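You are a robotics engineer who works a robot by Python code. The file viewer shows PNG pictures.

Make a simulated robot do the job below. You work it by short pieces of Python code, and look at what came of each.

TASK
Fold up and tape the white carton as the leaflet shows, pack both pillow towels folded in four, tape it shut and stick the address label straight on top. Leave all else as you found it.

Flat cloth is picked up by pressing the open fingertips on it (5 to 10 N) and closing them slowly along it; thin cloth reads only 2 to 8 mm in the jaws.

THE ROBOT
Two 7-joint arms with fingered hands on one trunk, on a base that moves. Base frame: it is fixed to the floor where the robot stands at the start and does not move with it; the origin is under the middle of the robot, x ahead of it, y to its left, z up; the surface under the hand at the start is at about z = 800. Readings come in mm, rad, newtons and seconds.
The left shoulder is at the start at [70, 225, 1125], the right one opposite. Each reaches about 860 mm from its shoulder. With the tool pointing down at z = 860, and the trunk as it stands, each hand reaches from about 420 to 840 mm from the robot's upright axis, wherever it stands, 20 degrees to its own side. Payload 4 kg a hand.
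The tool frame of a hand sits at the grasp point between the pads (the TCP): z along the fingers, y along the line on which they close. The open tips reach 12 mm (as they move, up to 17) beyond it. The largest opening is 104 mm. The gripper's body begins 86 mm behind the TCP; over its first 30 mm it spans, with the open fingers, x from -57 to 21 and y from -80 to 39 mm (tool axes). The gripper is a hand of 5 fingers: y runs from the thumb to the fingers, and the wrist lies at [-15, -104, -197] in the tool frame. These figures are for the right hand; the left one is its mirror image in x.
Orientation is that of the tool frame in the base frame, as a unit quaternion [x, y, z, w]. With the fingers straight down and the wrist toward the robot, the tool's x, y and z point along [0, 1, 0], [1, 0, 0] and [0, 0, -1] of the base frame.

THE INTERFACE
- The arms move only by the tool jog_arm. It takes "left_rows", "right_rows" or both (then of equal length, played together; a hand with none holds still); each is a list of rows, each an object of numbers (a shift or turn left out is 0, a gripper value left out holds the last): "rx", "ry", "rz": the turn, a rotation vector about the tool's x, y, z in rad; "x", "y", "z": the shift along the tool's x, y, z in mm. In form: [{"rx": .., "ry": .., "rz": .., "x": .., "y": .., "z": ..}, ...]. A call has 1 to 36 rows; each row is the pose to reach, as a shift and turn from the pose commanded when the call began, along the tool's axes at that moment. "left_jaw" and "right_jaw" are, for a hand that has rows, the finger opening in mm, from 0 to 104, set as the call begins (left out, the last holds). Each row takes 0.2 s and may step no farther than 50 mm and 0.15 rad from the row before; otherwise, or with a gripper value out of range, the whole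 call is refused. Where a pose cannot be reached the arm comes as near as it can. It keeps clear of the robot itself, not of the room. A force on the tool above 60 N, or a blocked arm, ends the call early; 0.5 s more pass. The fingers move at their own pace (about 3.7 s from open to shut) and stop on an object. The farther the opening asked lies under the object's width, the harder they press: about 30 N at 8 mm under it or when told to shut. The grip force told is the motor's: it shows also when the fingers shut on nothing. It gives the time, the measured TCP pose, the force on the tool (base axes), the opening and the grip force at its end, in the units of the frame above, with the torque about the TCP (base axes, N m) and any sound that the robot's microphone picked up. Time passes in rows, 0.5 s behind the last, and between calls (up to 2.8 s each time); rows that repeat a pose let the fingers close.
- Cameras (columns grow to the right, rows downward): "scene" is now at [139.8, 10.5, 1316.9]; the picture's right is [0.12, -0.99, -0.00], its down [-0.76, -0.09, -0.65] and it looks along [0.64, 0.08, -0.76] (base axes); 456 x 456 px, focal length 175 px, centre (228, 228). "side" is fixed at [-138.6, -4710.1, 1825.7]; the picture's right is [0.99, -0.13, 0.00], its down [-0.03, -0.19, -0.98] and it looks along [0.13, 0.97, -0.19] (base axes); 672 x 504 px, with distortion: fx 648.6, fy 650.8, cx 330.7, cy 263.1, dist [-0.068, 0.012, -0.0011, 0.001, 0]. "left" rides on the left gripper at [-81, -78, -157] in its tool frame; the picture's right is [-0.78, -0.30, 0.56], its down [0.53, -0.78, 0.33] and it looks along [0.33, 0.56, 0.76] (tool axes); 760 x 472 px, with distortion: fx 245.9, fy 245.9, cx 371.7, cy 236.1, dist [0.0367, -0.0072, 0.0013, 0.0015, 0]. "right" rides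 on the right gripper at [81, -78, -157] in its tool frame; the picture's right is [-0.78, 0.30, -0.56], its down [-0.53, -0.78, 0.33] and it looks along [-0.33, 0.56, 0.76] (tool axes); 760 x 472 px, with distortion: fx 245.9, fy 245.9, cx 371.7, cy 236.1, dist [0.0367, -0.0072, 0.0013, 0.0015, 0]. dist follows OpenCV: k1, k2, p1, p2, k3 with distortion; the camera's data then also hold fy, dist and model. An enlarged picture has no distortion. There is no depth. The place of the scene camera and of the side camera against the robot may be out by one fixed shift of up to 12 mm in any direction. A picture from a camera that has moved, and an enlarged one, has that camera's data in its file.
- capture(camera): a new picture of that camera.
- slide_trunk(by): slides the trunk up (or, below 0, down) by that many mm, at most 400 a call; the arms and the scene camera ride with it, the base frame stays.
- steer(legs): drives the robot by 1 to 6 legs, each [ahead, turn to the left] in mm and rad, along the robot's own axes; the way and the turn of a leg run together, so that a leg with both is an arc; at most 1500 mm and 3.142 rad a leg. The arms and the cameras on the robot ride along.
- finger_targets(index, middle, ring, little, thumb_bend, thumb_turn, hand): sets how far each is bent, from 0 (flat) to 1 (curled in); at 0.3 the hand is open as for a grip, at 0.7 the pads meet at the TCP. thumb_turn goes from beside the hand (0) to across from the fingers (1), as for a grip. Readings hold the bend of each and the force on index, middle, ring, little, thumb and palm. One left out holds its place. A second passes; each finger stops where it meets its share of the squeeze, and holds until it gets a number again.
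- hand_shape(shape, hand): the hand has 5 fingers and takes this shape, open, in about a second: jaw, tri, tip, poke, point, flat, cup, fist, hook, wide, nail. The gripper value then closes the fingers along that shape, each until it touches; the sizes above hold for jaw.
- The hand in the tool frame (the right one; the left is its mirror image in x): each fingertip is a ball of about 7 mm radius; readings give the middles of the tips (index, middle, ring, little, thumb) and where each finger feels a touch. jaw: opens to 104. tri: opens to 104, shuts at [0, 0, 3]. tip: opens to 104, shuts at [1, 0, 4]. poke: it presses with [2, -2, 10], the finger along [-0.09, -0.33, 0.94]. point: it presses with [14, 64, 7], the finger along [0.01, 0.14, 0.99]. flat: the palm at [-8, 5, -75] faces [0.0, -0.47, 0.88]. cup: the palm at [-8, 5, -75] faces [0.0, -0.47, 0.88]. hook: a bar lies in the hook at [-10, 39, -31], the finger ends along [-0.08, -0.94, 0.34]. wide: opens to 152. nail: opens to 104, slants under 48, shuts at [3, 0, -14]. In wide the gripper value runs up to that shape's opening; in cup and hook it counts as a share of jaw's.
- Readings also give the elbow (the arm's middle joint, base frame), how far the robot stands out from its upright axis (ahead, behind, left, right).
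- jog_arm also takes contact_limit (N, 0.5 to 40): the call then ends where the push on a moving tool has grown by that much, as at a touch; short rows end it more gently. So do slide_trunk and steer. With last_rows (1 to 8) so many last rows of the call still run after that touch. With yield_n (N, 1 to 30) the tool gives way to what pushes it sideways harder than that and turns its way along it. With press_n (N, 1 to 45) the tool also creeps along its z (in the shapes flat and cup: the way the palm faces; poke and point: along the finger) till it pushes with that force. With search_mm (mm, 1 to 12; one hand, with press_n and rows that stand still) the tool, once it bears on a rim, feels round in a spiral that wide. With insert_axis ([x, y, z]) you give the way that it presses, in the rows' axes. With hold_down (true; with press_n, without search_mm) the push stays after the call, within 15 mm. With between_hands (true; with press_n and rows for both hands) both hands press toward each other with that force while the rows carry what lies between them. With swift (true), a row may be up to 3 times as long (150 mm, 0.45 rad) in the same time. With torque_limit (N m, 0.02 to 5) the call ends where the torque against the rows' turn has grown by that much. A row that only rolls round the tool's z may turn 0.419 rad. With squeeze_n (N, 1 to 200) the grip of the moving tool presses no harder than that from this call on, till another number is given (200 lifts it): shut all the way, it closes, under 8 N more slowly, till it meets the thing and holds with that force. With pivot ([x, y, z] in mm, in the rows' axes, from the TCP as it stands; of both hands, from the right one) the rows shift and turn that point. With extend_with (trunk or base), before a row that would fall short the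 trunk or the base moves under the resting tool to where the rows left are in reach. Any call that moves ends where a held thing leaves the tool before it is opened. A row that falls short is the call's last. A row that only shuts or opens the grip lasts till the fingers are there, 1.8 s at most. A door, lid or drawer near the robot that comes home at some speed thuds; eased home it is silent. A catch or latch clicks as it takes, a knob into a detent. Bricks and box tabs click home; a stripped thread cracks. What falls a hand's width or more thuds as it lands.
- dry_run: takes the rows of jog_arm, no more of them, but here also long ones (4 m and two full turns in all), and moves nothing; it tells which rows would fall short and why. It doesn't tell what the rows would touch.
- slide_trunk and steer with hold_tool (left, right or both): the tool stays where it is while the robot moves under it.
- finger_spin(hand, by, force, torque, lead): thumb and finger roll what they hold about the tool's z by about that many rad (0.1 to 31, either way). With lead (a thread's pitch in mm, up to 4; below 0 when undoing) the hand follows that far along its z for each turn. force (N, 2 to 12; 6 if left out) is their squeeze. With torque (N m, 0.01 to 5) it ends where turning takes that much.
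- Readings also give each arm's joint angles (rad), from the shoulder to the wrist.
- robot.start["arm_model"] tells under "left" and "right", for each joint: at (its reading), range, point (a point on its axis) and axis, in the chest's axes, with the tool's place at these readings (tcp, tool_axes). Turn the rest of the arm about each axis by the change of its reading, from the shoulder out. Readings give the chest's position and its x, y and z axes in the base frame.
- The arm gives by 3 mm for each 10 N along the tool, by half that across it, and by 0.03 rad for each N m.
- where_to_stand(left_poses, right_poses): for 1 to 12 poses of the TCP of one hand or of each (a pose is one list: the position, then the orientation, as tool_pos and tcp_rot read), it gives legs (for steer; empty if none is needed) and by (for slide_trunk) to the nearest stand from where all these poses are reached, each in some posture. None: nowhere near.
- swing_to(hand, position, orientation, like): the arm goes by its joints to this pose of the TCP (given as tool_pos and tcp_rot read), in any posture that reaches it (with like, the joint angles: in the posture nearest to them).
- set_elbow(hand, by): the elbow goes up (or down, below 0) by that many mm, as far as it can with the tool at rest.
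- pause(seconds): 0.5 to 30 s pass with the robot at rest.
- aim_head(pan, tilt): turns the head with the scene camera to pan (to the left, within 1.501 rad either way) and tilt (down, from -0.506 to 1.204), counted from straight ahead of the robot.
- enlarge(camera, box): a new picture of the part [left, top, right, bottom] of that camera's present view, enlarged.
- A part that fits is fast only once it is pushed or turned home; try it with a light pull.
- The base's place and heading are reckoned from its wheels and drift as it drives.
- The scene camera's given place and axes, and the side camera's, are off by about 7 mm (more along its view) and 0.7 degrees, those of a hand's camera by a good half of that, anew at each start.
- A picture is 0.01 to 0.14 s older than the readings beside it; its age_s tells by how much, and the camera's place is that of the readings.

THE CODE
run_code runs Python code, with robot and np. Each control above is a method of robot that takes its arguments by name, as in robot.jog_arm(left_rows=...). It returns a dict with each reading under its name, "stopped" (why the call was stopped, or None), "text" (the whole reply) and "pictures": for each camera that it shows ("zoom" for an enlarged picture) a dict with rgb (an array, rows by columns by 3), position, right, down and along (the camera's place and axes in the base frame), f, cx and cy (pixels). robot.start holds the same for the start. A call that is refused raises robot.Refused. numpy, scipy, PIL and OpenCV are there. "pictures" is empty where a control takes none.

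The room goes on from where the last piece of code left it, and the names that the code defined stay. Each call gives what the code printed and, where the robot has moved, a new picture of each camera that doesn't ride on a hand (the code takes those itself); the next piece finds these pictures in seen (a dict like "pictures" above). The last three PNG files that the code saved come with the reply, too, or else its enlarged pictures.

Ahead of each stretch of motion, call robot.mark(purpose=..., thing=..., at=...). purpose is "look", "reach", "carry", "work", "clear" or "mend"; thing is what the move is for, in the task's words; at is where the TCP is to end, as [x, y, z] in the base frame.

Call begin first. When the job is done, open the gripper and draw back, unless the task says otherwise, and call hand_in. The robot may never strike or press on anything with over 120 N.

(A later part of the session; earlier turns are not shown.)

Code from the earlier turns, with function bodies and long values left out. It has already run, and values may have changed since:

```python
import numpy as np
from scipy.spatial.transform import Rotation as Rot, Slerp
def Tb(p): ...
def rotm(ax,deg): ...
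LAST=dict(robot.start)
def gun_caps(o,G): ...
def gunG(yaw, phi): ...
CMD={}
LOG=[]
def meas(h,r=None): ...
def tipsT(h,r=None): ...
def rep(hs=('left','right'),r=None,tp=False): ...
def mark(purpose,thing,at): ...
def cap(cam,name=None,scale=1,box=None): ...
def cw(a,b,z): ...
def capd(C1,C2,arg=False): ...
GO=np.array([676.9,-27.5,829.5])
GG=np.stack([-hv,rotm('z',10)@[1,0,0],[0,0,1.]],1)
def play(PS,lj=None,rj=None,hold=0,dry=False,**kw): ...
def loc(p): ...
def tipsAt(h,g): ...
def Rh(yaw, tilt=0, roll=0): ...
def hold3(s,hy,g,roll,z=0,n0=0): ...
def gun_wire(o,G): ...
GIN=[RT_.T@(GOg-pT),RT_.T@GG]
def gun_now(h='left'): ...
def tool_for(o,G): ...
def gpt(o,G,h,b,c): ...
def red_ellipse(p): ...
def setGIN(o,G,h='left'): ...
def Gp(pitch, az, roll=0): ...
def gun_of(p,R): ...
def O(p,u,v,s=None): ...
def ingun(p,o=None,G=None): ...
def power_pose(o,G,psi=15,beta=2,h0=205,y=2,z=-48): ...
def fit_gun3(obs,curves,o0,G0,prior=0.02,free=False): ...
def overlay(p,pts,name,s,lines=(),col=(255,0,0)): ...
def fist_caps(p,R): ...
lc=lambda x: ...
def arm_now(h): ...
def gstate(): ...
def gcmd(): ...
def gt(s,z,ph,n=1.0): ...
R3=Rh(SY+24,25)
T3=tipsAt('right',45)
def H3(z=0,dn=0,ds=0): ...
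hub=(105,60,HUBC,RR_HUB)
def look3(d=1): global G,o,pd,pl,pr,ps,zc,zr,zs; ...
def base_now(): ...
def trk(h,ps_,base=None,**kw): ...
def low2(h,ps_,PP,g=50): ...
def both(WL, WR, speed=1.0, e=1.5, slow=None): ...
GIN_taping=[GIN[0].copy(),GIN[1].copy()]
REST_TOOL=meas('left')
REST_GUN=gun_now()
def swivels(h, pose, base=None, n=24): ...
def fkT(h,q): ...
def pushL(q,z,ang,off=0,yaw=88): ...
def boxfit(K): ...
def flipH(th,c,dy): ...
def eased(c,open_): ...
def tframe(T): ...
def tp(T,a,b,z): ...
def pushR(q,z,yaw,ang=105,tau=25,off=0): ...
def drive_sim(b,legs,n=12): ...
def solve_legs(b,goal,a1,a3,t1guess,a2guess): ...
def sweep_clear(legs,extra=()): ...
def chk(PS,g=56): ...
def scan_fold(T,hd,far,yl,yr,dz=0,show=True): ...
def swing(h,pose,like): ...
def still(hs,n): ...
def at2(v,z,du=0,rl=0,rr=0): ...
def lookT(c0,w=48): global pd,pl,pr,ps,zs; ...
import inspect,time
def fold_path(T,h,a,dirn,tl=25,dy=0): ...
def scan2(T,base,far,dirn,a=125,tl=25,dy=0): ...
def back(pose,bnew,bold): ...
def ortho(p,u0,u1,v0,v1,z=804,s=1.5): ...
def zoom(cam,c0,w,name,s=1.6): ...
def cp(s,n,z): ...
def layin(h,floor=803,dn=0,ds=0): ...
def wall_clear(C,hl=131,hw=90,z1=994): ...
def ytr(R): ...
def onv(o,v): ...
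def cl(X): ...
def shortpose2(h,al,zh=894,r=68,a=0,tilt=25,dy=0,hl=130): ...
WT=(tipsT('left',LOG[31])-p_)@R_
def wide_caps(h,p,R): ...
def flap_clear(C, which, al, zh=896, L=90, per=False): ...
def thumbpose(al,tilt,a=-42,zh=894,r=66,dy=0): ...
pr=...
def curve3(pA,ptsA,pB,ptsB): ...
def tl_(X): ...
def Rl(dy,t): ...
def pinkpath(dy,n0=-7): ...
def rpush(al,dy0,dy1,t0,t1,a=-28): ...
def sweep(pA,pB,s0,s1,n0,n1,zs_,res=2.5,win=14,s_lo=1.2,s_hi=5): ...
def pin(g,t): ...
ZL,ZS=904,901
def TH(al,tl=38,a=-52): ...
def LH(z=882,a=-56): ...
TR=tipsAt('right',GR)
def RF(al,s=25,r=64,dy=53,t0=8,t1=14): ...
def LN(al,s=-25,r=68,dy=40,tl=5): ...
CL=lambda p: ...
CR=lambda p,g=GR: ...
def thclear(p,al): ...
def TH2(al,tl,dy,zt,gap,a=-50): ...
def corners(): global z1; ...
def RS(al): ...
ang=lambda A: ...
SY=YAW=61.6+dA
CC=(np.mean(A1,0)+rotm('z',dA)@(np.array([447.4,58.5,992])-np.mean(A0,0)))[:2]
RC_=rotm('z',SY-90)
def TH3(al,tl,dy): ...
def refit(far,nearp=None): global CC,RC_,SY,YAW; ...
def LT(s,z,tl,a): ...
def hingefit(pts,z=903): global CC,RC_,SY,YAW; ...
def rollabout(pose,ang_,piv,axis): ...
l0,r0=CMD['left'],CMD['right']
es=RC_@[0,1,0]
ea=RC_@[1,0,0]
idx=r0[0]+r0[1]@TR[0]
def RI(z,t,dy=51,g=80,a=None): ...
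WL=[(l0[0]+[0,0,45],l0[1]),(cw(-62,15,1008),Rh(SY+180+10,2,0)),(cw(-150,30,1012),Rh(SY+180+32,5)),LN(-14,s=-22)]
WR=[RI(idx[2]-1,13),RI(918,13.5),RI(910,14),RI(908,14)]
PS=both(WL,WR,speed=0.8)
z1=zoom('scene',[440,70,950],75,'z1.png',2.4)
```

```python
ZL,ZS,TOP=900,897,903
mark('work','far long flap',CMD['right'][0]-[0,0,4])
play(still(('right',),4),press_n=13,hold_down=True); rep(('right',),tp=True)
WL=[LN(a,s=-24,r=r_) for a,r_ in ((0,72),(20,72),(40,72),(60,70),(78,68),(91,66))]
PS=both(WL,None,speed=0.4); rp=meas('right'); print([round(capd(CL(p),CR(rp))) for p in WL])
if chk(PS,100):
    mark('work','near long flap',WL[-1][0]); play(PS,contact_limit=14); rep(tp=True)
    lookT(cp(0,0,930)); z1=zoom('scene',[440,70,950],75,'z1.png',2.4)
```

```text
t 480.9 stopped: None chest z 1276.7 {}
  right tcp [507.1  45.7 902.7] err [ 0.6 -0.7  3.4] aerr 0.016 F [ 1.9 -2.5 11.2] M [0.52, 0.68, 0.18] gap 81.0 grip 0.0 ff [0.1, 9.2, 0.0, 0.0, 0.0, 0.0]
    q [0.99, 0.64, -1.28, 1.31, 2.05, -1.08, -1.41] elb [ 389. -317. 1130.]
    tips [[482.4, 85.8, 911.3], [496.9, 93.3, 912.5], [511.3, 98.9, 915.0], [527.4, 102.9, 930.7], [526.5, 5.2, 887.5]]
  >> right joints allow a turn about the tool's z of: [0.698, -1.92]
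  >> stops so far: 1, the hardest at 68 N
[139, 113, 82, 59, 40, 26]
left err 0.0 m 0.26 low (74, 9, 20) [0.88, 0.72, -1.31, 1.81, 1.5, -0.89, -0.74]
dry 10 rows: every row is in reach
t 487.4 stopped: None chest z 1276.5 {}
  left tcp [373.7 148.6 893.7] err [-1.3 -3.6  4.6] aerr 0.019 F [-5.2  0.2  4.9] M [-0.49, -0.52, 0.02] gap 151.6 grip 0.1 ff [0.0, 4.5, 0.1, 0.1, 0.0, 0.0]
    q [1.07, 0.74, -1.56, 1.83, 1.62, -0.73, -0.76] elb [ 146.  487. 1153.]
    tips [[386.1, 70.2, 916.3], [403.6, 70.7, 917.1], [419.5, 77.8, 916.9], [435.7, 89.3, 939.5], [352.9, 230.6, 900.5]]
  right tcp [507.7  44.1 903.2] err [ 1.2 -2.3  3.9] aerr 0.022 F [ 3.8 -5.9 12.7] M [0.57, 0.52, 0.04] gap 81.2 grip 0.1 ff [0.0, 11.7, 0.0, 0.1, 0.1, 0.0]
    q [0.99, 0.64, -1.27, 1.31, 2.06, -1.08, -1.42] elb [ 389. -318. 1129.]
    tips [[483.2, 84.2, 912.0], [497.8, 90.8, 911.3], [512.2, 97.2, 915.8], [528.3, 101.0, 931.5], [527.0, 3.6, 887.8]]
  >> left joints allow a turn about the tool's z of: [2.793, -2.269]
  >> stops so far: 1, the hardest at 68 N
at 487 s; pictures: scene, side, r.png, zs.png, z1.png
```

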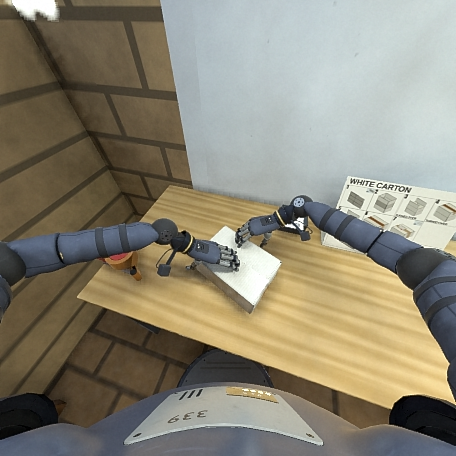

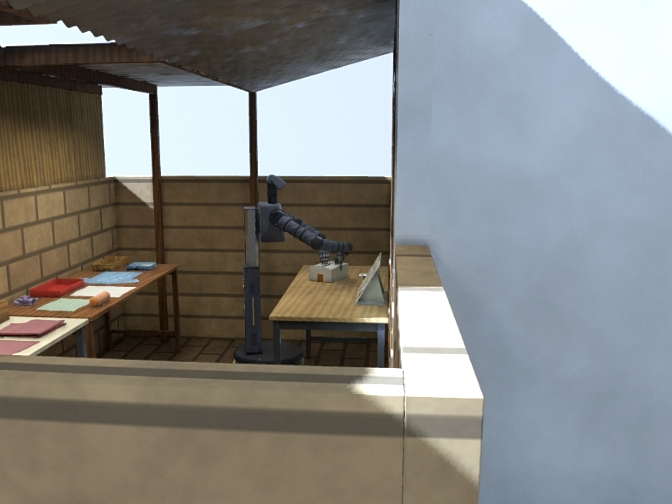

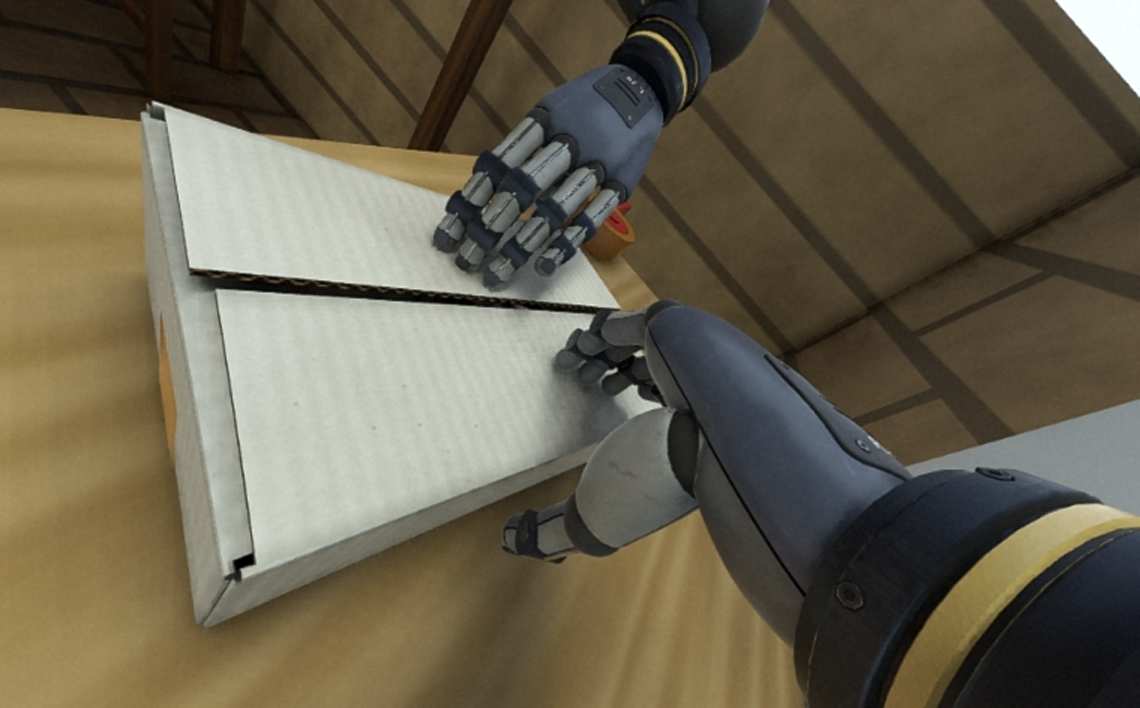

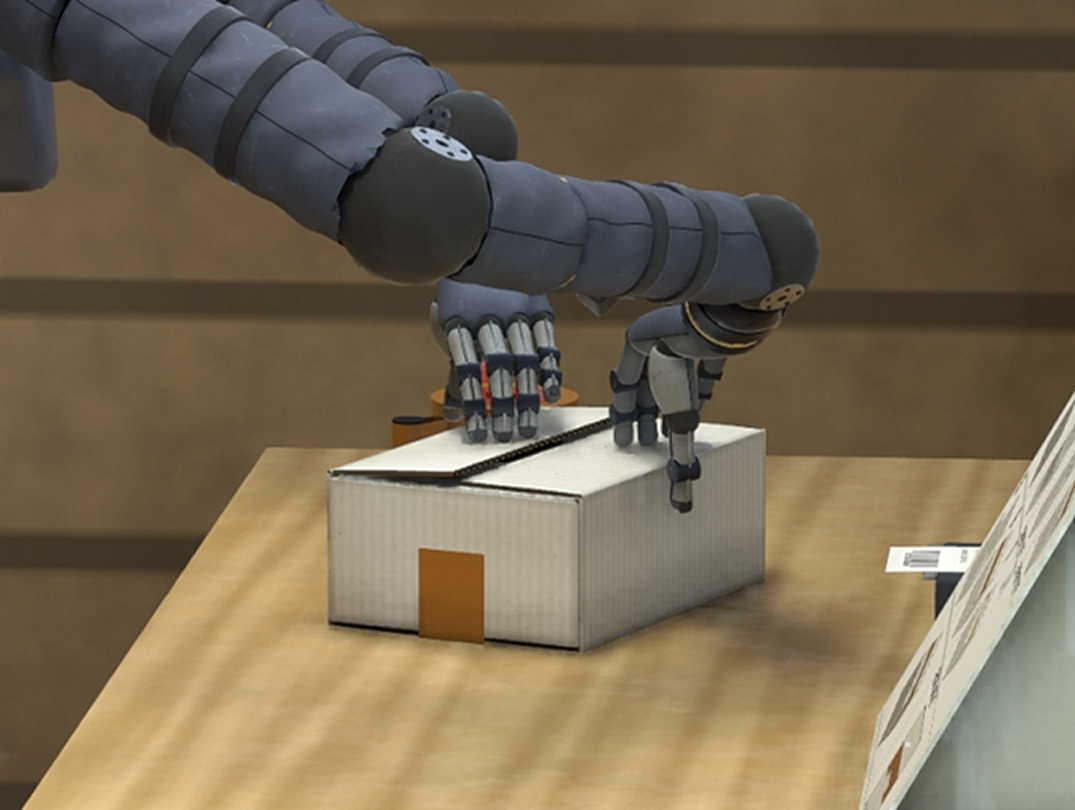

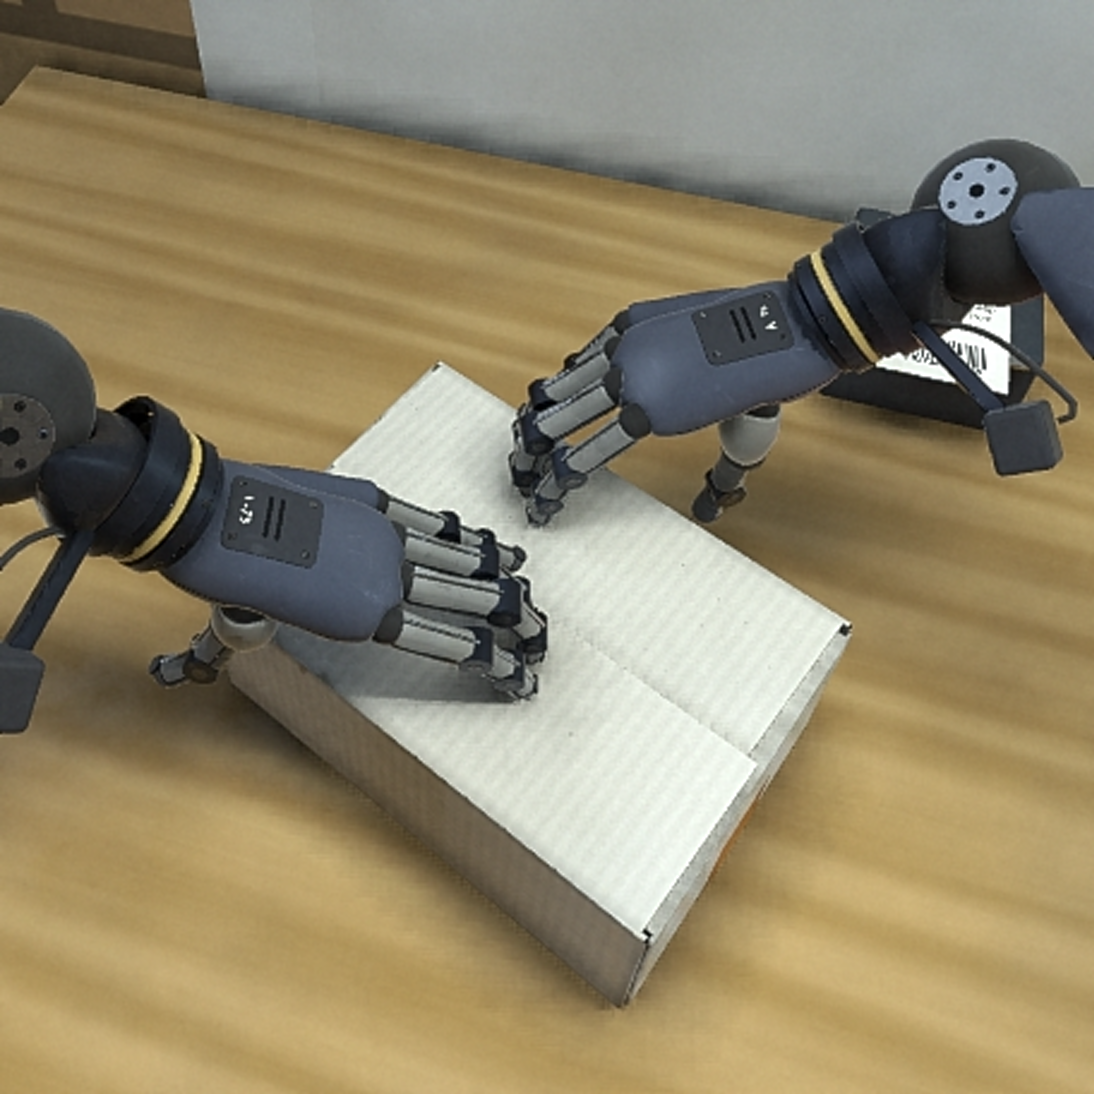

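```python
z1['S']=2.4
hingefit([('NR',O(z1,648,937)),('FR',O(z1,849,627)),('FL',O(z1,441,364)),('NR',O(pr,153,106)),('FR',O(pr,238,572))],z=901)
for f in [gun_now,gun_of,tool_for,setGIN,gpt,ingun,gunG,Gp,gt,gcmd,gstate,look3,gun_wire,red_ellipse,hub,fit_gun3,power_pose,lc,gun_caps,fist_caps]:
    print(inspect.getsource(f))
print(GIN_taping,REST_GUN,REST_TOOL,GO,GG)
```

```text
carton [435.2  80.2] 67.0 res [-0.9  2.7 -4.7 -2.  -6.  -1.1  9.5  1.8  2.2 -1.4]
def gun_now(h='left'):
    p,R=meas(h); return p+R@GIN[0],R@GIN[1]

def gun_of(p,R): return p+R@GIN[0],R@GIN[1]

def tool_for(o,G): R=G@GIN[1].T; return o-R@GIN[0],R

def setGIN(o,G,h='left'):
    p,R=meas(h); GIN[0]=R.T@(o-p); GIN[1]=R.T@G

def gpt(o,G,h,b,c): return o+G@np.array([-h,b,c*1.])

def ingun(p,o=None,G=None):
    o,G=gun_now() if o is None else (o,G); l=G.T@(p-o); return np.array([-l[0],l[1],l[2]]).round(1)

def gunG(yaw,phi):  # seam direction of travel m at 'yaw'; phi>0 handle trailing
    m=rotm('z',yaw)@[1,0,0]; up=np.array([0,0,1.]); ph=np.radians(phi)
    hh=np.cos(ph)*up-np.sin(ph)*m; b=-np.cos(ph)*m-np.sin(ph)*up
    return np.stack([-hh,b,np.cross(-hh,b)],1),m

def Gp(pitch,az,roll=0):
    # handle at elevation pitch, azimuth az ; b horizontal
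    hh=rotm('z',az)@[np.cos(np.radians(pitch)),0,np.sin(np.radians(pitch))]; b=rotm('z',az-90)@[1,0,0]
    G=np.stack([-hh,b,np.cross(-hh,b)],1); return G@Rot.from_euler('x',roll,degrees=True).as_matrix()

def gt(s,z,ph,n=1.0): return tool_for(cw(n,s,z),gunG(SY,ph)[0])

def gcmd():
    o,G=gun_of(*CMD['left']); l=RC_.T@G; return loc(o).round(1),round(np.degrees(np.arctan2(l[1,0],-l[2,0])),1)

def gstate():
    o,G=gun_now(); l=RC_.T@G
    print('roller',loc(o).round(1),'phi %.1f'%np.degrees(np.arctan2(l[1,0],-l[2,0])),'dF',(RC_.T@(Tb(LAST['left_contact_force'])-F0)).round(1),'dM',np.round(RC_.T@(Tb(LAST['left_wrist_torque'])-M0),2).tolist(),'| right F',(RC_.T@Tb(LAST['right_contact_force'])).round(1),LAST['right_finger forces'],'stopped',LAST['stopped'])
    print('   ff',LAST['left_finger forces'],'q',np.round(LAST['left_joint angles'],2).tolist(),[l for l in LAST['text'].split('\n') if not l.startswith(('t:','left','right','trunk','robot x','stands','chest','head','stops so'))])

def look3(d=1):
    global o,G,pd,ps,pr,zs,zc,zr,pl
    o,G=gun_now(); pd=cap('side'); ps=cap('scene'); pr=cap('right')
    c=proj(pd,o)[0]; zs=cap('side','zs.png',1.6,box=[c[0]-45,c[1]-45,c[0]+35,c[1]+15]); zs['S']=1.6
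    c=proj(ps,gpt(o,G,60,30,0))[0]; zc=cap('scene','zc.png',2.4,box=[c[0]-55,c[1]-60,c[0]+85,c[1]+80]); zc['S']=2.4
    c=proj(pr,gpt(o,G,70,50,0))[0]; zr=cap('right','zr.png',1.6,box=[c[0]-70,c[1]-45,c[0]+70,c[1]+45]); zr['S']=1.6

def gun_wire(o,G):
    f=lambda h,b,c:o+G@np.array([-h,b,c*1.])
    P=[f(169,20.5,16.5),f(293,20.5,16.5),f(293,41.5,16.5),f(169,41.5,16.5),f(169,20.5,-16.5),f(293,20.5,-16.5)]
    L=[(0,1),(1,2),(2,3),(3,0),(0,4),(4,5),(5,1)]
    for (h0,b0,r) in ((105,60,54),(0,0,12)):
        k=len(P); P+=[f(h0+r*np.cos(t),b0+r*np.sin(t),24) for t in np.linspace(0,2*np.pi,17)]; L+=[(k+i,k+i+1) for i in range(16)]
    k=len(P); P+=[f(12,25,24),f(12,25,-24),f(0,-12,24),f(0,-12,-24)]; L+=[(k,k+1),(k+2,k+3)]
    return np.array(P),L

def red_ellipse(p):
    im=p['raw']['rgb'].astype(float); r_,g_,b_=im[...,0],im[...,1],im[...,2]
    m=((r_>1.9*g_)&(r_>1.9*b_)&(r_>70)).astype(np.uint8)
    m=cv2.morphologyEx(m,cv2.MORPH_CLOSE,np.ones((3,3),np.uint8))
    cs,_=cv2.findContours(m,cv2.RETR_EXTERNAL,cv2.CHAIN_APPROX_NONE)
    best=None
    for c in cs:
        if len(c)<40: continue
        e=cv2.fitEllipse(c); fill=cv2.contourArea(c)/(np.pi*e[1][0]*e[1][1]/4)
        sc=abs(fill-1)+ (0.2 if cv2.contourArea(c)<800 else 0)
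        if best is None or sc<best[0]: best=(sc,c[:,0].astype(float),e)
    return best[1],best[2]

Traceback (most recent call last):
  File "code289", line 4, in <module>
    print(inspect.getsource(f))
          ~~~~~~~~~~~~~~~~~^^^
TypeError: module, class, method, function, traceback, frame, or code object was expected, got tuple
at 487 s; pictures: none, as the robot has not moved
```

```python
np.set_printoptions(precision=2,suppress=True)
print('GIN',GIN,'\nGIN_taping',GIN_taping,'\nREST_GUN',REST_GUN,'\nREST_TOOL',REST_TOOL,'\nGO',GO,GG)
np.set_printoptions(precision=1,suppress=True)
Ro=rotm('z',55.4-90); Co=np.array([464,8,0.])
for i in range(51,86):
    l=LOG[i]; p,R=meas('left',l); o_,G_=p+R@GIN_taping[0],R@GIN_taping[1]; g=Ro.T@G_
    print(i,l['t'],'roller',(Ro.T@(o_-Co)).round(1),'phi %.1f'%np.degrees(np.arctan2(g[1,0],-g[2,0])),'F',(Ro.T@Tb(l['left_contact_force'])).round(1),'bend',l.get('left_finger bends',l.get('left_bend')),'ff',l['left_finger forces'],np.round(l['left_joint angles'],1).tolist())
print([k for k in LAST.keys() if k.startswith('left')])
```

```text
GIN [array([-209.1 ,  -19.76,  -71.77]), array([[-1.  ,  0.08, -0.01],
       [ 0.07,  0.97,  0.24],
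       [ 0.03,  0.24, -0.97]])] 
GIN_taping [array([-209.1 ,  -19.76,  -71.77]), array([[-1.  ,  0.08, -0.01],
       [ 0.07,  0.97,  0.24],
       [ 0.03,  0.24, -0.97]])] 
REST_GUN (array([301.92, 435.17, 830.88]), array([[-0.01,  1.  , -0.  ],
       [-1.  , -0.01, -0.01],
       [-0.01,  0.  ,  1.  ]])) 
REST_TOOL (array([356.07, 640.22, 765.4 ]), array([[ 0.09,  0.97,  0.24],
       [ 1.  , -0.08, -0.02],
       [-0.  ,  0.24, -0.97]])) 
GO [676.9 -27.5 829.5] [[ 0.17  0.98  0.  ]
 [-0.98  0.17  0.  ]
 [-0.    0.    1.  ]]
51 191.2 roller [   4.5  -86.7 1084.4] phi -18.1 F [-0.7 -4.3  2.8] bend [0.46, 0.46, 0.46, 0.47, 0.47, 0.99] ff [0.0, 0.0, 0.0, 0.0, 0.0, 0.0] [2.0, 0.4, -1.6, 1.9, 1.7, 0.1, -1.1]
52 192.5 roller [   4.4  -85.2 1083.8] phi -17.6 F [-0.8 -5.3  2.4] bend [0.81, 0.81, 0.8, 0.78, 0.55, 1.0] ff [0.0, 0.0, 0.0, 0.5, 0.1, 0.0] [2.0, 0.4, -1.6, 1.9, 1.7, 0.1, -1.1]
53 194.0 roller [  10.6  -82.3 1083.4] phi -17.7 F [ 0.3 -1.6  4.2] bend [0.91, 0.93, 0.92, 0.87, 0.4, 1.0] ff [0.1, 7.2, 10.3, 0.0, 0.0, 13.9] [2.0, 0.4, -1.6, 1.8, 1.5, 0.2, -1.0]
54 194.9 roller [  12.   -82.3 1083.3] phi -17.8 F [ 1.5 -1.9  4.1] bend [0.93, 0.94, 0.93, 0.88, 0.41, 1.0] ff [9.6, 8.5, 11.8, 0.0, 0.1, 25.5] [2.0, 0.4, -1.6, 1.8, 1.5, 0.2, -1.0]
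55 198.5 roller [  12.5  -80.5 1082. ] phi -17.4 F [-0.  -3.8  3.1] bend [0.94, 0.94, 0.93, 0.89, 0.41, 1.0] ff [7.9, 7.4, 10.8, 0.0, 0.0, 24.5] [2.0, 0.4, -1.6, 1.8, 1.5, 0.2, -1.0]
56 200.3 roller [  12.7  -81.1 1083. ] phi -17.4 F [-2.  -2.6  3.1] bend [0.94, 0.94, 0.93, 0.91, 0.84, 1.0] ff [22.3, 27.2, 13.3, 13.7, 21.7, 57.7] [2.0, 0.4, -1.6, 1.8, 1.5, 0.2, -1.0]
57 204.9 roller [   4.2 -159.   947. ] phi 3.3 F [-2.2 -3.  -0.7] bend [0.94, 0.94, 0.93, 0.91, 0.84, 1.0] ff [22.6, 27.0, 13.3, 13.4, 20.7, 59.3] [1.6, 0.1, -1.4, 1.9, 1.1, -0.3, -1.1]
58 206.6 roller [   3.5 -159.5  947.1] phi 3.3 F [-1.1 -2.2 -1.6] bend [0.94, 0.94, 0.93, 0.91, 0.84, 1.0] ff [22.6, 27.2, 13.2, 13.5, 20.8, 59.2] [1.6, 0.1, -1.4, 1.9, 1.1, -0.3, -1.1]
59 207.9 roller [   3.2 -160.1  947.4] phi 3.3 F [-1.4 -2.2 -1.6] bend [0.94, 0.94, 0.93, 0.91, 0.84, 1.0] ff [22.6, 27.1, 13.2, 13.4, 20.8, 59.3] [1.6, 0.1, -1.4, 1.9, 1.1, -0.3, -1.1]
60 209.8 roller [   2.9 -138.8  947.3] phi 3.0 F [-0.3 -6.2 -1.2] bend [0.94, 0.94, 0.93, 0.91, 0.84, 1.0] ff [22.9, 27.0, 13.1, 13.3, 19.8, 62.5] [1.6, 0.1, -1.5, 1.9, 1.2, -0.2, -1.2]
61 210.8 roller [   2.5 -133.8  947.8] phi 2.1 F [-0.3 -8.6 -2.6] bend [0.94, 0.94, 0.93, 0.91, 0.84, 1.0] ff [23.8, 26.5, 13.0, 12.8, 18.1, 67.7] [1.7, 0.2, -1.5, 1.9, 1.2, -0.2, -1.2]
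62 212.8 roller [   3.2 -128.8  962.4] phi 1.8 F [ 0.4 -8.9 -2.6] bend [0.94, 0.94, 0.93, 0.91, 0.83, 1.0] ff [25.4, 26.5, 13.3, 12.7, 16.6, 70.5] [1.7, 0.2, -1.5, 1.9, 1.4, -0.1, -1.2]
63 215.5 roller [  -1.1 -112.1 1008.3] phi 4.6 F [  1.3 -13.9   6.6] bend [0.93, 0.94, 0.93, 0.91, 0.83, 1.0] ff [28.1, 29.8, 13.1, 12.8, 13.5, 83.4] [1.8, 0.2, -1.4, 1.9, 1.7, -0.2, -1.6]
64 217.1 roller [  -3.8  -69.2 1012.5] phi 10.0 F [-1.1 -5.7  7.3] bend [0.93, 0.94, 0.93, 0.91, 0.84, 1.0] ff [27.9, 29.1, 12.6, 13.1, 14.8, 60.7] [1.8, 0.2, -1.4, 1.9, 1.8, -0.4, -1.7]
65 218.7 roller [  -3.5  -64.9 1012.4] phi 10.5 F [-1.4 -5.6 -0.3] bend [0.93, 0.94, 0.93, 0.91, 0.83, 1.0] ff [30.7, 23.8, 12.6, 13.1, 13.3, 60.0] [1.8, 0.2, -1.4, 1.9, 1.8, -0.4, -1.7]
66 221.4 roller [  -3.5  -66.3 1012.5] phi 10.4 F [ 2.  -3.6 -1.8] bend [0.93, 0.94, 0.93, 0.91, 0.83, 1.0] ff [30.8, 23.3, 12.5, 13.0, 13.4, 58.9] [1.8, 0.2, -1.4, 1.9, 1.8, -0.4, -1.7]
67 222.5 roller [  -3.2  -67.1 1012.5] phi 10.5 F [-0.4 -2.6 -1.4] bend [0.93, 0.94, 0.93, 0.91, 0.83, 1.0] ff [30.9, 22.9, 12.5, 13.3, 13.2, 58.9] [1.8, 0.2, -1.4, 1.9, 1.8, -0.4, -1.7]
68 226.3 roller [  -8.1  119.9 1006.9] phi -9.2 F [-1.5 -5.8 10.7] bend [0.93, 0.94, 0.93, 0.91, 0.83, 1.0] ff [31.9, 22.3, 11.9, 12.2, 11.9, 63.8] [1.4, 0.4, -0.9, 1.4, 2.4, -0.9, -2.4]
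69 229.0 roller [ -9.4 139.6 982.1] phi -54.7 F [ 0.4 -3.1  8.7] bend [0.93, 0.93, 0.93, 0.91, 0.83, 1.0] ff [33.2, 22.0, 13.3, 13.9, 10.6, 82.4] [1.0, 0.2, -0.3, 0.8, 2.5, -1.2, -2.3]
70 231.4 roller [ -5.4 162.9 962.2] phi -51.0 F [-0.7 -0.7 -0.3] bend [0.93, 0.94, 0.93, 0.91, 0.83, 1.0] ff [31.1, 21.3, 12.1, 12.6, 17.2, 52.9] [1.1, 0.2, -0.3, 0.7, 2.5, -1.4, -2.4]
71 232.8 roller [ -7.3 157.9 969.6] phi -50.3 F [ 1.2  2.7 -0.8] bend [0.93, 0.94, 0.93, 0.91, 0.83, 1.0] ff [31.7, 23.1, 11.6, 12.0, 20.4, 51.3] [1.1, 0.2, -0.3, 0.8, 2.5, -1.3, -2.4]
72 235.3 roller [ -9.2 156.9 923.2] phi -50.3 F [-0.2  4.   3.3] bend [0.93, 0.94, 0.93, 0.91, 0.83, 1.0] ff [31.4, 23.0, 11.5, 12.1, 21.2, 51.4] [1.0, 0.2, -0.3, 0.7, 2.4, -1.4, -2.5]
73 237.7 roller [ -9.7 163.7 929.4] phi -29.4 F [ 1.8 12.5  8.2] bend [0.94, 0.94, 0.93, 0.91, 0.84, 1.0] ff [30.6, 23.0, 10.5, 11.3, 27.0, 50.0] [1.0, 0.2, -0.4, 1.0, 2.3, -1.3, -2.5]
74 239.3 roller [-11.7 167.2 940.5] phi -17.1 F [ 2.3 10.2  8.8] bend [0.94, 0.94, 0.92, 0.9, 0.84, 1.0] ff [28.1, 23.5, 10.7, 13.6, 30.7, 48.7] [1.1, 0.3, -0.5, 1.2, 2.2, -1.3, -2.5]
75 242.1 roller [-10.  195.5 972.9] phi -24.9 F [-1.1 -3.6 -2.4] bend [0.94, 0.94, 0.92, 0.91, 0.84, 1.0] ff [28.9, 22.6, 10.7, 13.0, 19.8, 53.9] [1.2, 0.2, -0.4, 0.9, 2.3, -1.4, -2.5]
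76 245.4 roller [-14.4 151.2 914.9] phi -42.8 F [0.  9.9 9.8] bend [0.94, 0.94, 0.92, 0.91, 0.84, 1.0] ff [29.9, 22.3, 10.0, 11.6, 21.4, 54.6] [1.0, 0.2, -0.3, 0.9, 2.4, -1.4, -2.5]
77 247.1 roller [-11.5 188.8 965.8] phi -38.0 F [-1.  -3.  -4.5] bend [0.94, 0.94, 0.92, 0.91, 0.84, 1.0] ff [28.8, 21.7, 11.0, 13.5, 20.7, 53.4] [1.2, 0.2, -0.4, 0.8, 2.4, -1.4, -2.5]
78 250.0 roller [-12.7 144.8 939.7] phi -38.5 F [1.4 9.  1.2] bend [0.94, 0.94, 0.92, 0.91, 0.84, 1.0] ff [28.6, 22.4, 10.7, 13.3, 29.9, 50.5] [1.0, 0.2, -0.3, 1.0, 2.4, -1.3, -2.4]
79 255.1 roller [-371.9  252.7  882.9] phi -82.9 F [-1.8 -0.3 -3. ] bend [0.94, 0.94, 0.93, 0.91, 0.84, 1.0] ff [30.4, 21.4, 10.5, 12.0, 19.4, 55.1] [0.3, 1.7, -0.9, 1.6, 2.6, -0.3, -1.2]
80 256.3 roller [-375.   258.3  839.4] phi -87.4 F [-0.8 -2.1 -3.7] bend [0.94, 0.94, 0.93, 0.91, 0.84, 1.0] ff [30.4, 21.3, 10.5, 12.0, 19.5, 54.8] [0.4, 1.6, -1.0, 1.5, 2.8, -0.3, -1.4]
81 258.1 roller [-376.   259.6  830.9] phi -89.5 F [-2.  -3.2 -1.4] bend [0.94, 0.94, 0.93, 0.91, 0.84, 1.0] ff [29.9, 20.8, 10.6, 12.3, 19.2, 55.9] [0.4, 1.5, -1.0, 1.4, 2.8, -0.4, -1.5]
82 259.0 roller [-374.7  258.3  830.6] phi -88.7 F [ 0.4 -0.3 -0.3] bend [0.82, 0.81, 0.81, 0.79, 0.61, 1.0] ff [0.0, 0.0, 0.1, 0.0, 0.1, 3.7] [0.4, 1.5, -1.0, 1.4, 2.8, -0.3, -1.4]
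83 264.1 roller [ -43.8  299.2 1139.8] phi 164.8 F [-1.8 -2.7 -0.4] bend [0.49, 0.49, 0.49, 0.49, 0.5, 1.0] ff [0.0, 0.1, 0.0, 0.0, 0.0, 0.0] [0.6, 0.7, -0.5, 1.6, 1.9, -0.9, 0.9]
84 270.7 roller [ -44.2  298.6 1139.3] phi 164.7 F [-0.6 -4.6 -0.6] bend [0.49, 0.49, 0.49, 0.49, 0.5, 1.0] ff [0.0, 0.0, 0.0, 0.0, 0.0, 0.1] [0.6, 0.7, -0.6, 1.6, 1.9, -0.9, 0.9]
85 274.6 roller [-132.    77.8 1145.5] phi 174.5 F [-0.7 -1.3 -0.3] bend [0.49, 0.49, 0.49, 0.49, 0.49, 1.0] ff [0.1, 0.0, 0.1, 0.1, 0.0, 0.1] [0.2, 0.7, -0.7, 2.2, 1.5, -0.4, 1.0]
['left_tool_pos', 'left_tcp_rot', 'left_contact_force', 'left_wrist_torque', 'left_finger_gap', 'left_gripper_force', 'left_shape', 'left_bend', 'left_finger forces', 'left_fingertips', 'left_touch', 'left_joint angles', 'left_elbow', "left joints allow a turn about the tool's z of"]
at 487 s; pictures: none, as the robot has not moved
```

```python
rep()
ps=cap('scene'); zg=zoom('scene',[335,570,840],42,'zg.png',2.4)
o0,G0=REST_GUN
P_,L_=gun_wire(o0+[5,7,0],rotm('z',-0.7)@G0); overlay(zg,P_,'zg.png',2.4,L_)
pl=cap('left','l.png',1.5)
zr=zoom('right',[335,540,840],40,'zr.png',1.5)
```

```text
t 487.4 stopped: None chest z 1276.5 {}
  left tcp [373.7 148.6 893.7] err [-1.3 -3.6  4.6] aerr 0.019 F [-5.2  0.2  4.9] M [-0.49, -0.52, 0.02] gap 151.6 grip 0.1 ff [0.0, 4.5, 0.1, 0.1, 0.0, 0.0]
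    q [1.07, 0.74, -1.56, 1.83, 1.62, -0.73, -0.76] elb [ 146.  487. 1153.]
  right tcp [507.7  44.1 903.2] err [ 1.2 -2.3  3.9] aerr 0.022 F [ 3.8 -5.9 12.7] M [0.57, 0.52, 0.04] gap 81.2 grip 0.1 ff [0.0, 11.7, 0.0, 0.1, 0.1, 0.0]
    q [0.99, 0.64, -1.27, 1.31, 2.06, -1.08, -1.42] elb [ 389. -318. 1129.]
  >> left joints allow a turn about the tool's z of: [2.793, -2.269]
  >> stops so far: 1, the hardest at 68 N
at 487 s; pictures: zg.png, l.png, zr.png
```

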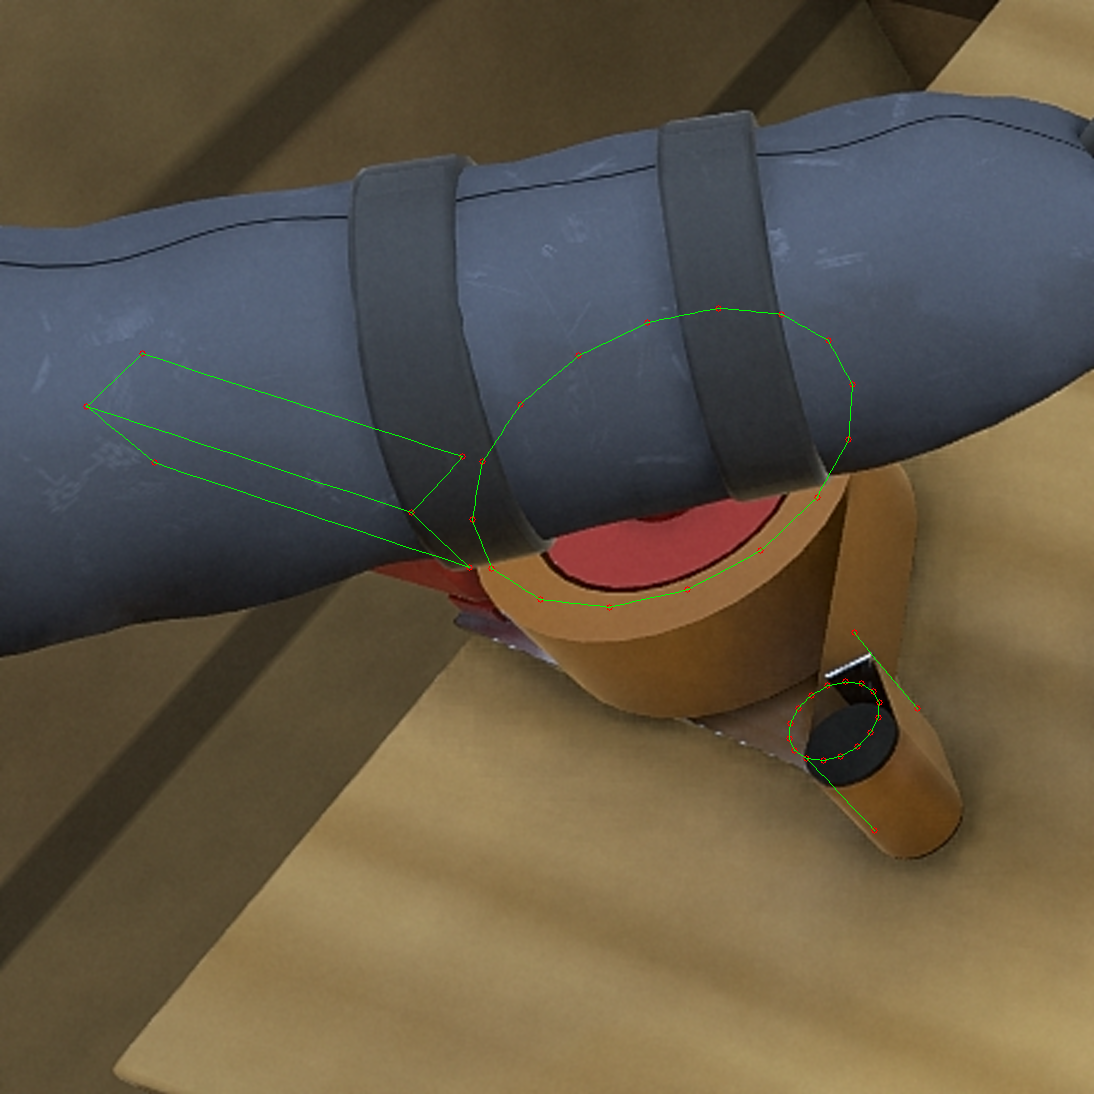

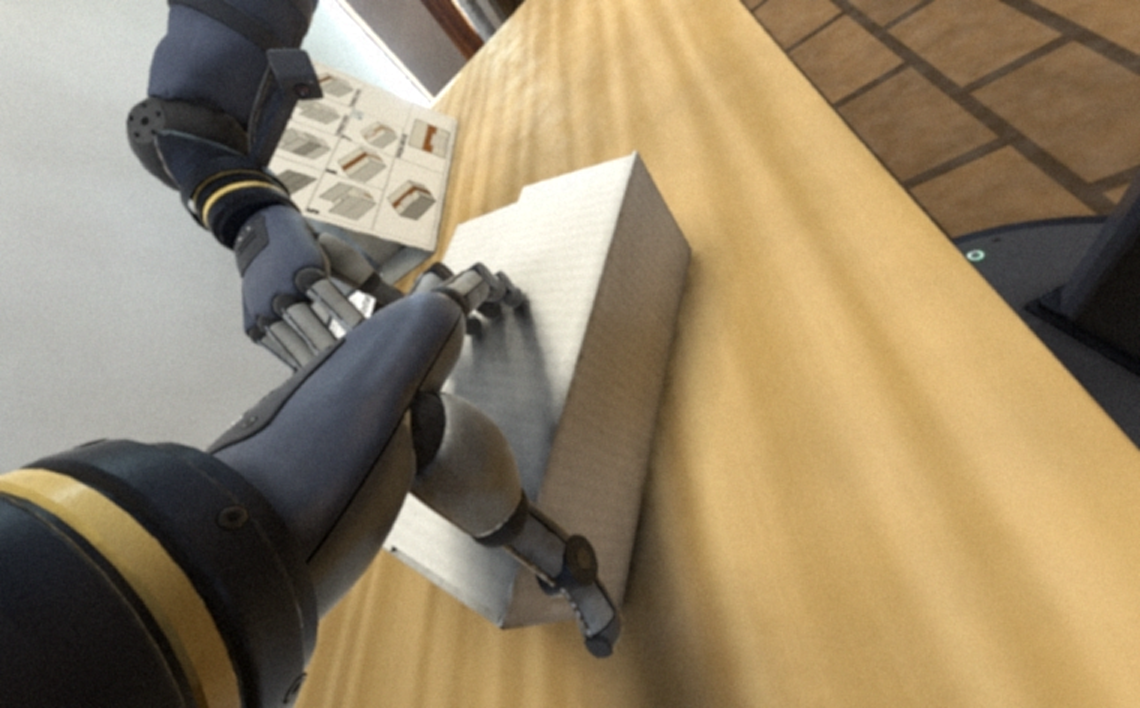

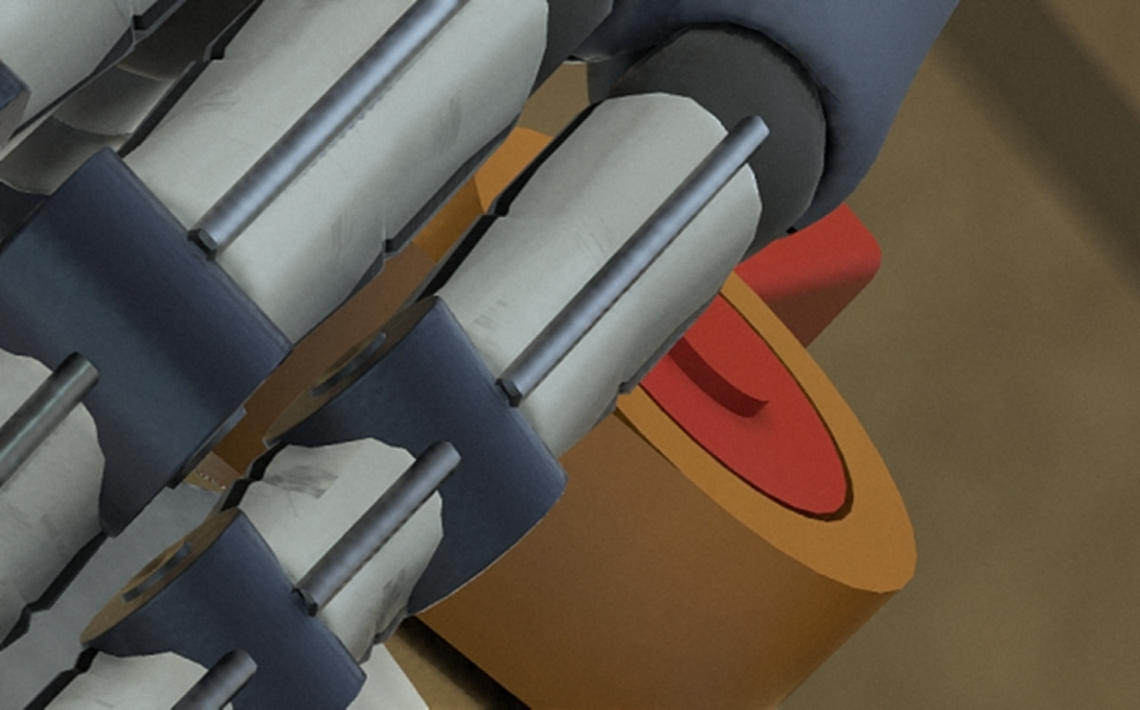

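```python
b=base_now(); print(b,CC,SY,TOP)
SEAM=[(-165,-44,4),(-144,-44,4),(-144,-10,4),(-125,12,6),(-70,12,10),(0,12,4),(120,12,-9),(152,8,-35),(150,-10,-52),(144,-53,-52),(138,-53,-40),(185,-30,-35)]
def seam(n=0): return [gt(s,TOP+z,ph,n) for s,z,ph in SEAM]
qs=np.array([1.6,0.1,-1.4,1.9,1.1,-0.3,-1.1]); qp=np.array([0.4,1.5,-1.0,1.4,2.8,-0.4,-1.5])
pick=[(REST_TOOL[0]+[0,0,z],REST_TOOL[1]) for z in (140,70,0)]
for dz in (50,0,-50,-100):
    B_=(b[0],b[1],b[2],dz); P_=seam(); Q,E,PP,m=trk('left',P_,B_,q0=qs); Q2,E2,PP2,m2=trk('left',pick,B_,q0=np.array([1.0,0.9,-1.4,1.7,1.5,-0.8,0.3]))
    Pr=[hold3(15,90,66,-14,0,2),H3()]; Q3,E3,PP3,m3=trk('right',Pr,B_,q0=np.array(LAST['right_joint angles']))
    print(dz,'seam',E.round().tolist(),round(m,2),'J4',Q[:,3].round(1).tolist(),'J5',Q[:,4].round(1).tolist(),'J7',Q[:,6].round(1).tolist())
    print('    pick',E2.round().tolist(),round(m2,2),Q2[-1].round(2).tolist(),low2('left',pick[:1],PP2[:1]),'| right',E3.round().tolist(),round(m3,2),Q3.round(1).tolist())
print(ytr(R3),T3,ytr(H3()[1]),loc(H3()[0]))
for i in (58,60,62,64,66,68,72,78):
    p,R=meas('right',LOG[i]); print(i,(Ro.T@(p-Co)).round(),np.round(ytr(R)),[(Ro.T@(t-Co)).round().tolist() for t in tipsT('right',LOG[i])[[0,1,2,4]]],LOG[i]['right_finger forces'],np.round(LOG[i]['right_joint angles'],1).tolist())
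```

```text
(np.float64(-17.804211641135936), np.float64(-13.39440360141651), np.float64(16.168888944227067), np.float64(151.49999999999977)) [435.2  80.2] 67.02029793868994 903
50 seam [0.0, 0.0, 0.0, 0.0, 0.0, 0.0, 0.0, 0.0, 0.0, 0.0, 0.0, 0.0] 0.38 J4 [2.0, 2.0, 2.0, 2.0, 2.0, 2.0, 1.6, 1.1, 0.8, 0.6, 1.0, 0.9] J5 [0.6, 0.7, 0.7, 0.8, 1.0, 1.1, 0.7, 0.7, 0.8, 0.7, 0.6, 0.4] J7 [-1.1, -1.1, -1.1, -1.1, -1.2, -1.1, -0.5, -0.2, 0.0, 0.0, -0.1, -0.0]
    pick [0.0, 0.0, 0.0] 0.43 [0.51, 1.25, -0.93, 1.18, 2.43, -0.48, -1.27] (88, 0, 20) | right [0.0, 0.0] 0.42 [[1.2, 0.5, -1.3, 1.6, 1.9, -1.4, -1.6], [0.7, 1.3, -1.1, 2.1, 2.0, -0.4, -0.9]]
0 seam [0.0, 0.0, 0.0, 0.0, 0.0, 0.0, 0.0, 0.0, 0.0, 0.0, 0.0, 0.0] 0.47 J4 [2.0, 2.0, 2.0, 2.0, 2.0, 2.0, 1.6, 1.2, 0.9, 0.8, 1.1, 1.0] J5 [0.7, 0.8, 0.8, 1.0, 1.2, 0.5, 0.4, 0.6, 0.7, 0.6, 0.5, 0.4] J7 [-1.0, -1.1, -1.0, -1.1, -1.2, -0.4, -0.2, -0.1, 0.1, 0.1, -0.1, 0.0]
    pick [0.0, 0.0, 0.0] 0.45 [0.67, 1.36, -1.1, 1.3, 2.41, -0.46, -1.15] (88, 0, 20) | right [0.0, 0.0] 0.36 [[1.3, 0.5, -1.3, 1.6, 2.0, -1.4, -1.5], [0.9, 1.3, -1.1, 2.2, 1.9, -0.5, -0.7]]
-50 seam [0.0, 0.0, 0.0, 0.0, 0.0, 0.0, 0.0, 0.0, 0.0, 0.0, 0.0, 0.0] 0.48 J4 [2.0, 2.0, 2.0, 2.0, 2.0, 1.9, 1.6, 1.2, 1.0, 1.0, 1.2, 1.0] J5 [0.8, 0.9, 1.0, 1.1, 1.4, 2.0, 2.3, 2.4, 2.3, 2.2, 2.1, 2.0] J7 [-1.0, -1.0, -1.0, -1.1, -1.4, -2.0, -2.4, -2.4, -2.3, -2.4, -2.3, -2.4]
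    pick [0.0, 0.0, 0.0] 0.55 [0.84, 1.44, -1.19, 1.38, 2.32, -0.5, -0.99] (88, 0, 20) | right [0.0, 0.0] 0.33 [[1.4, 0.5, -1.2, 1.6, 2.0, -1.5, -1.4], [1.0, 1.4, -1.1, 2.2, 2.0, -0.6, -0.6]]
-100 seam [0.0, 0.0, 0.0, 0.0, 0.0, 0.0, 0.0, 0.0, 0.0, 0.0, 0.0, 0.0] 0.5 J4 [2.0, 2.0, 2.0, 2.0, 1.9, 1.9, 1.6, 1.2, 1.0, 1.0, 1.2, 1.0] J5 [0.9, 1.0, 1.1, 1.3, 1.6, 2.0, 2.2, 2.3, 2.3, 2.2, 2.0, 2.0] J7 [-1.0, -1.0, -1.0, -1.2, -1.5, -1.9, -2.3, -2.3, -2.2, -2.3, -2.2, -2.3]
    pick [0.0, 0.0, 0.0] 0.67 [0.97, 1.5, -1.21, 1.44, 2.19, -0.58, -0.83] (88, 0, 20) | right [0.0, 0.0] 0.32 [[1.5, 0.5, -1.2, 1.5, 2.1, -1.6, -1.4], [1.1, 1.4, -1.1, 2.2, 2.0, -0.7, -0.5]]
(np.float64(79.44952506774179), np.float64(24.999999999999996), np.float64(-6.3611093629270335e-15)) [[  6.   29.5   3.8]
 [-11.   29.5   4. ]
 [-27.5  30.1   0.4]
 [-43.   32.3 -12.4]
 [  0.  -30.1   3. ]] (np.float64(79.44952506774179), np.float64(24.999999999999996), np.float64(-6.3611093629270335e-15)) [  72.4 -115.6  901.2]
58 [   1.   16. 1013.] [145.   1. -14.] [[-39.0, 11.0, 1009.0], [-39.0, 27.0, 1013.0], [-41.0, 43.0, 1020.0], [42.0, 18.0, 1010.0]] [4.5, 0.0, 0.0, 0.1, 4.4, 0.1] [1.9, 0.7, -1.8, 1.7, -0.7, 1.2, 1.6]
60 [  -1.   17. 1006.] [145.   1. -14.] [[-40.0, 12.0, 1001.0], [-40.0, 29.0, 1006.0], [-42.0, 44.0, 1013.0], [37.0, 19.0, 1003.0]] [8.4, 0.0, 0.0, 0.0, 9.3, 0.0] [1.9, 0.7, -1.8, 1.7, -0.7, 1.2, 1.6]
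62 [  -0.   17. 1006.] [145.   2. -14.] [[-39.0, 13.0, 1001.0], [-40.0, 30.0, 1006.0], [-42.0, 45.0, 1013.0], [37.0, 20.0, 1003.0]] [9.0, 0.1, 0.1, 0.0, 8.8, 0.0] [1.9, 0.7, -1.8, 1.7, -0.7, 1.2, 1.6]
64 [  -1.   18. 1006.] [145.   1. -14.] [[-40.0, 14.0, 1002.0], [-41.0, 30.0, 1006.0], [-43.0, 45.0, 1013.0], [37.0, 21.0, 1002.0]] [9.5, 0.0, 0.1, 0.0, 7.1, 0.0] [1.9, 0.7, -1.8, 1.7, -0.7, 1.2, 1.6]
66 [  67. -118.  992.] [80. 25. -0.] [[51.0, -95.0, 1001.0], [66.0, -88.0, 1001.0], [82.0, -81.0, 1005.0], [79.0, -142.0, 977.0]] [0.0, 0.0, 0.0, 0.0, 0.4, 0.0] [1.8, 1.5, -1.8, 2.2, -0.8, 0.7, 2.2]
68 [  65. -115.  991.] [79. 26. -1.] [[49.0, -92.0, 1000.0], [64.0, -84.0, 1001.0], [80.0, -79.0, 1004.0], [77.0, -140.0, 974.0]] [0.2, 13.1, 0.0, 0.0, 3.7, 0.0] [1.8, 1.5, -1.8, 2.2, -0.8, 0.7, 2.2]
72 [  66. -114.  992.] [80. 26. -1.] [[49.0, -90.0, 1002.0], [64.0, -83.0, 1001.0], [80.0, -77.0, 1004.0], [77.0, -138.0, 975.0]] [0.0, 15.6, 0.0, 0.1, 4.2, 0.0] [1.8, 1.5, -1.8, 2.2, -0.8, 0.7, 2.2]
78 [  66. -114.  992.] [79. 26. -1.] [[49.0, -90.0, 1002.0], [63.0, -83.0, 1001.0], [80.0, -77.0, 1004.0], [76.0, -139.0, 975.0]] [0.0, 13.2, 0.1, 0.0, 3.9, 0.0] [1.8, 1.5, -1.8, 2.2, -0.8, 0.7, 2.2]
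at 487 s; pictures: none, as the robot has not moved
```

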